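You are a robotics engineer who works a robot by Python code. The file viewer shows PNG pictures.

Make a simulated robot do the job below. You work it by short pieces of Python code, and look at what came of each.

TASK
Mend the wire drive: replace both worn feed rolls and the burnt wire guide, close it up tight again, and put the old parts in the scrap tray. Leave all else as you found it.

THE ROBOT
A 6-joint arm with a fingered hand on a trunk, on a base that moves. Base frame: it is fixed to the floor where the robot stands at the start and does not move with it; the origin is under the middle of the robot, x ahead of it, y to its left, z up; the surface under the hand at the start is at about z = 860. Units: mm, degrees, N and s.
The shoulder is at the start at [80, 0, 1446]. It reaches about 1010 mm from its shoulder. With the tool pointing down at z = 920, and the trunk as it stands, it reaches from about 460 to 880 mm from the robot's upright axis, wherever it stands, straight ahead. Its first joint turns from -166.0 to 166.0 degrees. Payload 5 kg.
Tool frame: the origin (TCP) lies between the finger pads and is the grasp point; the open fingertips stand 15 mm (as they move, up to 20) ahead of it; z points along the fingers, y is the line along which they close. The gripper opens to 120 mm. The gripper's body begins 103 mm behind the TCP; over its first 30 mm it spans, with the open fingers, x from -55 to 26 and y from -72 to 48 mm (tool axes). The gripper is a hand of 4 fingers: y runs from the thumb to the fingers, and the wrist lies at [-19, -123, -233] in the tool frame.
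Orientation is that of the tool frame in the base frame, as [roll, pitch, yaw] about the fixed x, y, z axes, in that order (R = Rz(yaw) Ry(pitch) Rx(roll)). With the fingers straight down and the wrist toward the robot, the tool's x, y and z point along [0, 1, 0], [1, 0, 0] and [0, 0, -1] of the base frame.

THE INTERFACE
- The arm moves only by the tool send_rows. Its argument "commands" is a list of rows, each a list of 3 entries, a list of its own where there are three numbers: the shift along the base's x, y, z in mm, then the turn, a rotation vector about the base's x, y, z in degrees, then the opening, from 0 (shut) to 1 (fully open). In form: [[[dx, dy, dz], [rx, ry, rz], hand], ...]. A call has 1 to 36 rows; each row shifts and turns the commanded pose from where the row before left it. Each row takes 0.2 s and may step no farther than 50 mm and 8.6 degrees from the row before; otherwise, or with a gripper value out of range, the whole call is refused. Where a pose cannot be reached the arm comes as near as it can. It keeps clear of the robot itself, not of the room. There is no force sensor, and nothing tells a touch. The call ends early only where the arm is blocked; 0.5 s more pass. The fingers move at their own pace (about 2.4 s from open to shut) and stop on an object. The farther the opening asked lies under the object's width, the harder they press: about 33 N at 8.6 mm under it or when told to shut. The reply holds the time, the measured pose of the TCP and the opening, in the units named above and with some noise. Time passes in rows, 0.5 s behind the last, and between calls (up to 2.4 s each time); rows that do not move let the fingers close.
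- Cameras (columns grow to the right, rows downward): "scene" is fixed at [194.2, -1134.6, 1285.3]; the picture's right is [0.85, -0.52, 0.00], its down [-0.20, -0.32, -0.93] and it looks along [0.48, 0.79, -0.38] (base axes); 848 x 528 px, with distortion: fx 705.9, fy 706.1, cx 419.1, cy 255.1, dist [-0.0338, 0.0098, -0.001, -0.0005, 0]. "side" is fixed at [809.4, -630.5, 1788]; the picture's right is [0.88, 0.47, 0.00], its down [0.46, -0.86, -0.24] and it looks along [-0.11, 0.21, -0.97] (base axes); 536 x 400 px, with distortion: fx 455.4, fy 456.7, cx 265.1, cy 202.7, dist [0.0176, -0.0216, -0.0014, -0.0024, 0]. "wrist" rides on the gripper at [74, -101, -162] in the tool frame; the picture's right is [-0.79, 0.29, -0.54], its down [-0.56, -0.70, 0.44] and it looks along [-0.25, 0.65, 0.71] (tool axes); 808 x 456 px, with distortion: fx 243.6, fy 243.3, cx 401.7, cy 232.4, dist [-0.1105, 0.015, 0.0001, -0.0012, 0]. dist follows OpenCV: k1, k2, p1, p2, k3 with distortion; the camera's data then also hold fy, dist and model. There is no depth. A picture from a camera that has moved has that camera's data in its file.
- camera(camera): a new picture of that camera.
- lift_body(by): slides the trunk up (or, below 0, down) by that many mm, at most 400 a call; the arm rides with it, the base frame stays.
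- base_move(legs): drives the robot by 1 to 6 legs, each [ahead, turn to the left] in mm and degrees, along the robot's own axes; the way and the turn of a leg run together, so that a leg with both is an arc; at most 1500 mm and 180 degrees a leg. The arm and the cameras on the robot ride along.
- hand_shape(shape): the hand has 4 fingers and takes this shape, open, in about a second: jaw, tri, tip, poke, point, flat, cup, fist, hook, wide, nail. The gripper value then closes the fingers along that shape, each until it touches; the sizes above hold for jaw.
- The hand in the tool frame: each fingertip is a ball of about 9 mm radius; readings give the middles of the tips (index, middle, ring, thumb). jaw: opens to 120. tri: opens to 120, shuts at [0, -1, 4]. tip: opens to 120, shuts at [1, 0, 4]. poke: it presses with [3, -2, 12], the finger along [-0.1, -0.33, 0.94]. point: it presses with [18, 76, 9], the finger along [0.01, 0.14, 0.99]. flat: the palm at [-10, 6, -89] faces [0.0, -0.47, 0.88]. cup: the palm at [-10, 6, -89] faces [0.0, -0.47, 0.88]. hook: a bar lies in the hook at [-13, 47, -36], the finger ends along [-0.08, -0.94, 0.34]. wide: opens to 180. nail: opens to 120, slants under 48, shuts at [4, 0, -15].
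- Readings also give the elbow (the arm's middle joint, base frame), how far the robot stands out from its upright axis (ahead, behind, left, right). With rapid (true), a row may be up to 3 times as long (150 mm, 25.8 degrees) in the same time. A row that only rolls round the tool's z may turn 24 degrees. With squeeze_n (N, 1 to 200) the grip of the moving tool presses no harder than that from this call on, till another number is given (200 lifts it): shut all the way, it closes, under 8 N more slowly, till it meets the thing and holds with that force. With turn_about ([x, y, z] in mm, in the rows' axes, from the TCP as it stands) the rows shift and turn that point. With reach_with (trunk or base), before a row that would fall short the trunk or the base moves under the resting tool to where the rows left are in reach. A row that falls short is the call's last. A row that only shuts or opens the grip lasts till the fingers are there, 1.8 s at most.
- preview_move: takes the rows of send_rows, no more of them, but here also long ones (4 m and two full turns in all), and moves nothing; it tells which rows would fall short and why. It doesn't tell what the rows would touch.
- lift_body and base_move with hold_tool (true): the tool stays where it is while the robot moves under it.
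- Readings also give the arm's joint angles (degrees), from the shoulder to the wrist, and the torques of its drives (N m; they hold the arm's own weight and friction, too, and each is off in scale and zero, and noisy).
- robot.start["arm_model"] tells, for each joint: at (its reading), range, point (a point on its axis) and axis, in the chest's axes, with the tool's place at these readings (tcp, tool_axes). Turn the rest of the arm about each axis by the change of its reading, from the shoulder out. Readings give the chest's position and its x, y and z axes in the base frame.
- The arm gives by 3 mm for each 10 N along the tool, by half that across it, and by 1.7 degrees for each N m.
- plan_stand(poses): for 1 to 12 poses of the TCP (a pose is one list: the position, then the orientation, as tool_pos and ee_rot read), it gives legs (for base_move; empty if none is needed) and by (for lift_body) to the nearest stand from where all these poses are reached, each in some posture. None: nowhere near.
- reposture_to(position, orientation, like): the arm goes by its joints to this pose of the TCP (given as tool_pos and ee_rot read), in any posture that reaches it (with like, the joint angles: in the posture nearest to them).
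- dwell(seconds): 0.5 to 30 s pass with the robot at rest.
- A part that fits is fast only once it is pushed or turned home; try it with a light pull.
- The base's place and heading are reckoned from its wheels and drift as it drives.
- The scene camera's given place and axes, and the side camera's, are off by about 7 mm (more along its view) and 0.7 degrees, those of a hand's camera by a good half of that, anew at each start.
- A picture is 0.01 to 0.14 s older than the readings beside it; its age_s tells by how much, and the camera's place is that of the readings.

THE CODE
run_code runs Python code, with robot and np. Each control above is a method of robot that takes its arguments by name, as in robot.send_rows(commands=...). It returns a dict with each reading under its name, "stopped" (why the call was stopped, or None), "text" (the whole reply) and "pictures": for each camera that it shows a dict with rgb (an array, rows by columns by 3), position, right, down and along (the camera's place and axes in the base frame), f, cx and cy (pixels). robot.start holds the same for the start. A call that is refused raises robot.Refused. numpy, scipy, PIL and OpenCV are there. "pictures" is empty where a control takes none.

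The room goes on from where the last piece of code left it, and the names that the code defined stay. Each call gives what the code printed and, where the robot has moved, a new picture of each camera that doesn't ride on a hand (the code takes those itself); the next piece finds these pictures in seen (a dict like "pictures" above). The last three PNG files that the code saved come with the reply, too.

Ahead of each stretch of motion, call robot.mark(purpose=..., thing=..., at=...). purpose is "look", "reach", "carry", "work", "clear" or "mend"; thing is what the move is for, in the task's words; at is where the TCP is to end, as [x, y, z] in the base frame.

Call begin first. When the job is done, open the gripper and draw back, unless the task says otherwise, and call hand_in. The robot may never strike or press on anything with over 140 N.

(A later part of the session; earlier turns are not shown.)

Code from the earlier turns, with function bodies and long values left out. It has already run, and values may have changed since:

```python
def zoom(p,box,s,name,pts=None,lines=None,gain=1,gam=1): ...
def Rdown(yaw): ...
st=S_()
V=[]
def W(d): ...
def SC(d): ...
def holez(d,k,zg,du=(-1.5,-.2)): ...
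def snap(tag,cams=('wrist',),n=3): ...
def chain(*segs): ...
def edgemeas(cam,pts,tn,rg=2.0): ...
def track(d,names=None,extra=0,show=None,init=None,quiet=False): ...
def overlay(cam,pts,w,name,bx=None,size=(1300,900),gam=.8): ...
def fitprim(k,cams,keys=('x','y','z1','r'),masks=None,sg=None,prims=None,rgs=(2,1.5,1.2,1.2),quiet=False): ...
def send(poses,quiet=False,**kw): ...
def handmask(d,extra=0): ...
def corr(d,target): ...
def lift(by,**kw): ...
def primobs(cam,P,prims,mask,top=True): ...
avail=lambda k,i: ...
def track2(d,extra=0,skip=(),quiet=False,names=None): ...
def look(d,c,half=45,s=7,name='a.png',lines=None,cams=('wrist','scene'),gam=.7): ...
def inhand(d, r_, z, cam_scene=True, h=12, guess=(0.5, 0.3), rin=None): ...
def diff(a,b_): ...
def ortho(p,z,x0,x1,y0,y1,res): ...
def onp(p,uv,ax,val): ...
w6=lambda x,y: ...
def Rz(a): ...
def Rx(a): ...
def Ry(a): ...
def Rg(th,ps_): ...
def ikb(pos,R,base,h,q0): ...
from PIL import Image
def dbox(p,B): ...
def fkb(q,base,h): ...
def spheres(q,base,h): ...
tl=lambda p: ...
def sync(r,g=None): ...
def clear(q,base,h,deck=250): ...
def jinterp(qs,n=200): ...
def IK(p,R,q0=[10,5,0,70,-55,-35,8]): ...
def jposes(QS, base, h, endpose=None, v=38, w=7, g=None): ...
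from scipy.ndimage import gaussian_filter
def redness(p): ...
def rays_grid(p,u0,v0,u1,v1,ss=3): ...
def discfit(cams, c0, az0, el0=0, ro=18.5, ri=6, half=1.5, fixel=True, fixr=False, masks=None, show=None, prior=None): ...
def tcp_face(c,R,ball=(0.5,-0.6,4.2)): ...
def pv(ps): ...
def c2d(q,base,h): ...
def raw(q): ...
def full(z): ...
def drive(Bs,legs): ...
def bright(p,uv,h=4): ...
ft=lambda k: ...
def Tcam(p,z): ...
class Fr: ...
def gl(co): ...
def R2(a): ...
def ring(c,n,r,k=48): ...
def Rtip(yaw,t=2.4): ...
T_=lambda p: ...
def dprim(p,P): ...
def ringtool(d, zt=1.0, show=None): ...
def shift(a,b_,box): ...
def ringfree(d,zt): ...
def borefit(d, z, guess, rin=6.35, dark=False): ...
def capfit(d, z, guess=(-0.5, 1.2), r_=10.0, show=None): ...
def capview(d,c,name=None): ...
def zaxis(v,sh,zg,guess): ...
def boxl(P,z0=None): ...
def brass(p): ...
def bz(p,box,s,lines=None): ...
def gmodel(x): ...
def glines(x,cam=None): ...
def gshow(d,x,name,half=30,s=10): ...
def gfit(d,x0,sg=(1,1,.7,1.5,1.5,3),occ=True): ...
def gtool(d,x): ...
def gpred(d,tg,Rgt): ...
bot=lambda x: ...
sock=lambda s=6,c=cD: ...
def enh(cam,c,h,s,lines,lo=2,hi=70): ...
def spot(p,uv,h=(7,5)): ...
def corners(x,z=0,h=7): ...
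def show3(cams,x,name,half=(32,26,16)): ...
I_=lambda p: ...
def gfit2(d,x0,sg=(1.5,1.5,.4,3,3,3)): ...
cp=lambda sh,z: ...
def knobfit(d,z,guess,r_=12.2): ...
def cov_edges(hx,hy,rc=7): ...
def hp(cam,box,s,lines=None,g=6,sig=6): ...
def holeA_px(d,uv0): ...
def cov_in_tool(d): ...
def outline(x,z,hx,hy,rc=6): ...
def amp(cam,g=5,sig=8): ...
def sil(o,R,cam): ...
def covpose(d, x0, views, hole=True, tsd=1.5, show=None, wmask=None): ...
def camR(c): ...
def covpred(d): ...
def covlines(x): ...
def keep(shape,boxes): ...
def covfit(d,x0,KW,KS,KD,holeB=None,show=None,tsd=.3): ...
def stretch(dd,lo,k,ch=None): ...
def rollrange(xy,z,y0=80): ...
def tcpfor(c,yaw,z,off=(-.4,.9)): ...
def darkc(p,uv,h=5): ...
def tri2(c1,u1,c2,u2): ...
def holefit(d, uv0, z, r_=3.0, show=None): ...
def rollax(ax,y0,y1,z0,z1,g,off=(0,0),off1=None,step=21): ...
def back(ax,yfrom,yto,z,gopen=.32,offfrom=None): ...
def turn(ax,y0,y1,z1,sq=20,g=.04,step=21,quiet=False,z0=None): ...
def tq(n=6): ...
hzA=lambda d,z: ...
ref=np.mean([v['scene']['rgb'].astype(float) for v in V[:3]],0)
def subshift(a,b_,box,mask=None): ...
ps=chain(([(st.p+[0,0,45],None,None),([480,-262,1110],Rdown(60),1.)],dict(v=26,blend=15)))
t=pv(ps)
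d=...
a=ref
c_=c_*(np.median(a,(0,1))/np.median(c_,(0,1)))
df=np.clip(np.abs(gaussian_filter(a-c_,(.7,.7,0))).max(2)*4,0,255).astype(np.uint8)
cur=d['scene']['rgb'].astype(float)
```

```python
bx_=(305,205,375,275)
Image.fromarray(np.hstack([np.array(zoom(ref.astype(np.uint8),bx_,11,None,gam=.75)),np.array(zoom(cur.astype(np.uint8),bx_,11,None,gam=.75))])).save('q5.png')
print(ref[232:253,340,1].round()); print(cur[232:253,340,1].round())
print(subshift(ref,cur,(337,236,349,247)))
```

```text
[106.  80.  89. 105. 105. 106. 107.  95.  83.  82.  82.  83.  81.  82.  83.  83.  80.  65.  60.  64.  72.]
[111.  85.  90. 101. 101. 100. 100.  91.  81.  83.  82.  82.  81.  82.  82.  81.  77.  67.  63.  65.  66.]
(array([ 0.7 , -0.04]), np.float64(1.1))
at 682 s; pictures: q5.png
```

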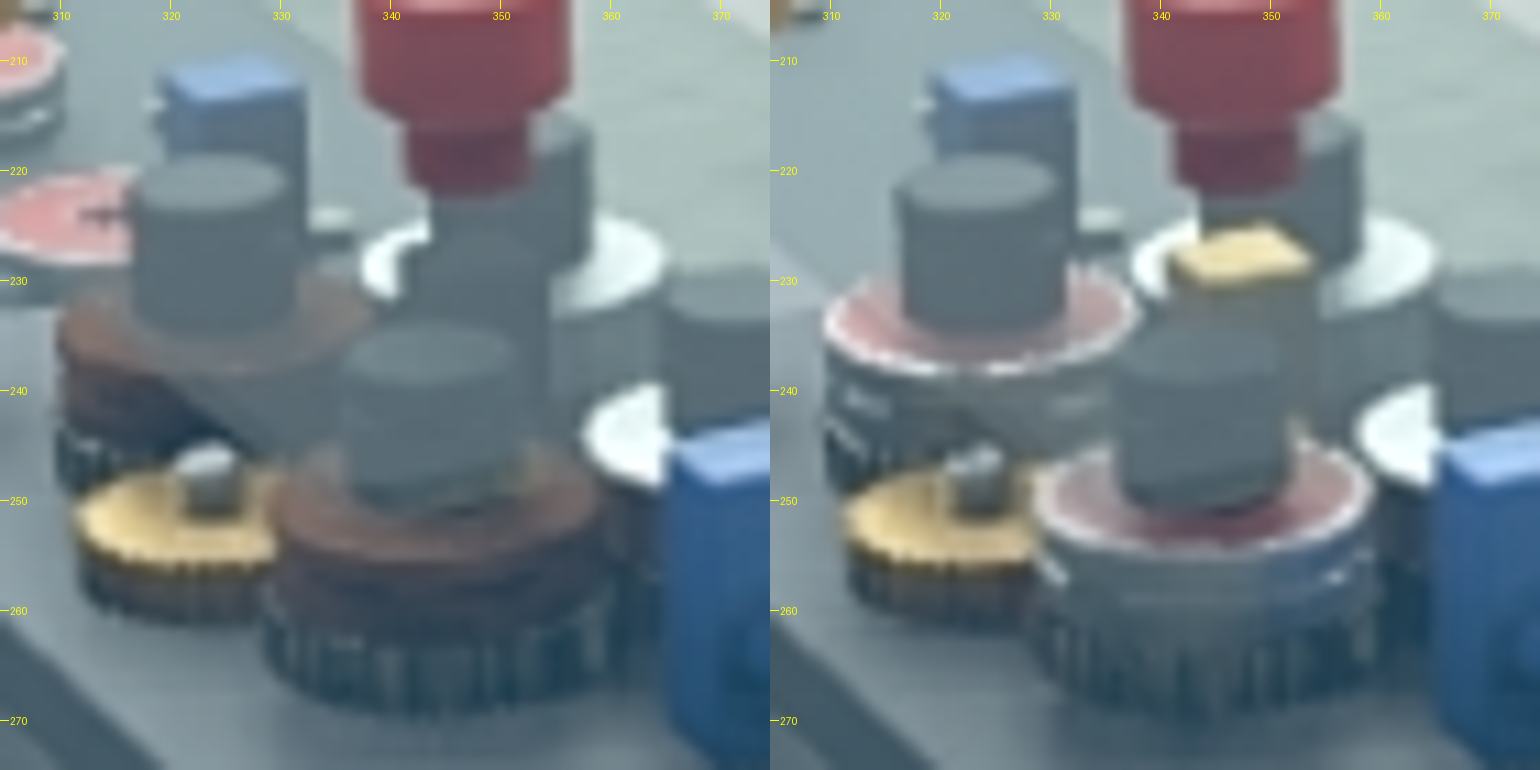

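Request:
hand_in()

```text
Handed in.
```

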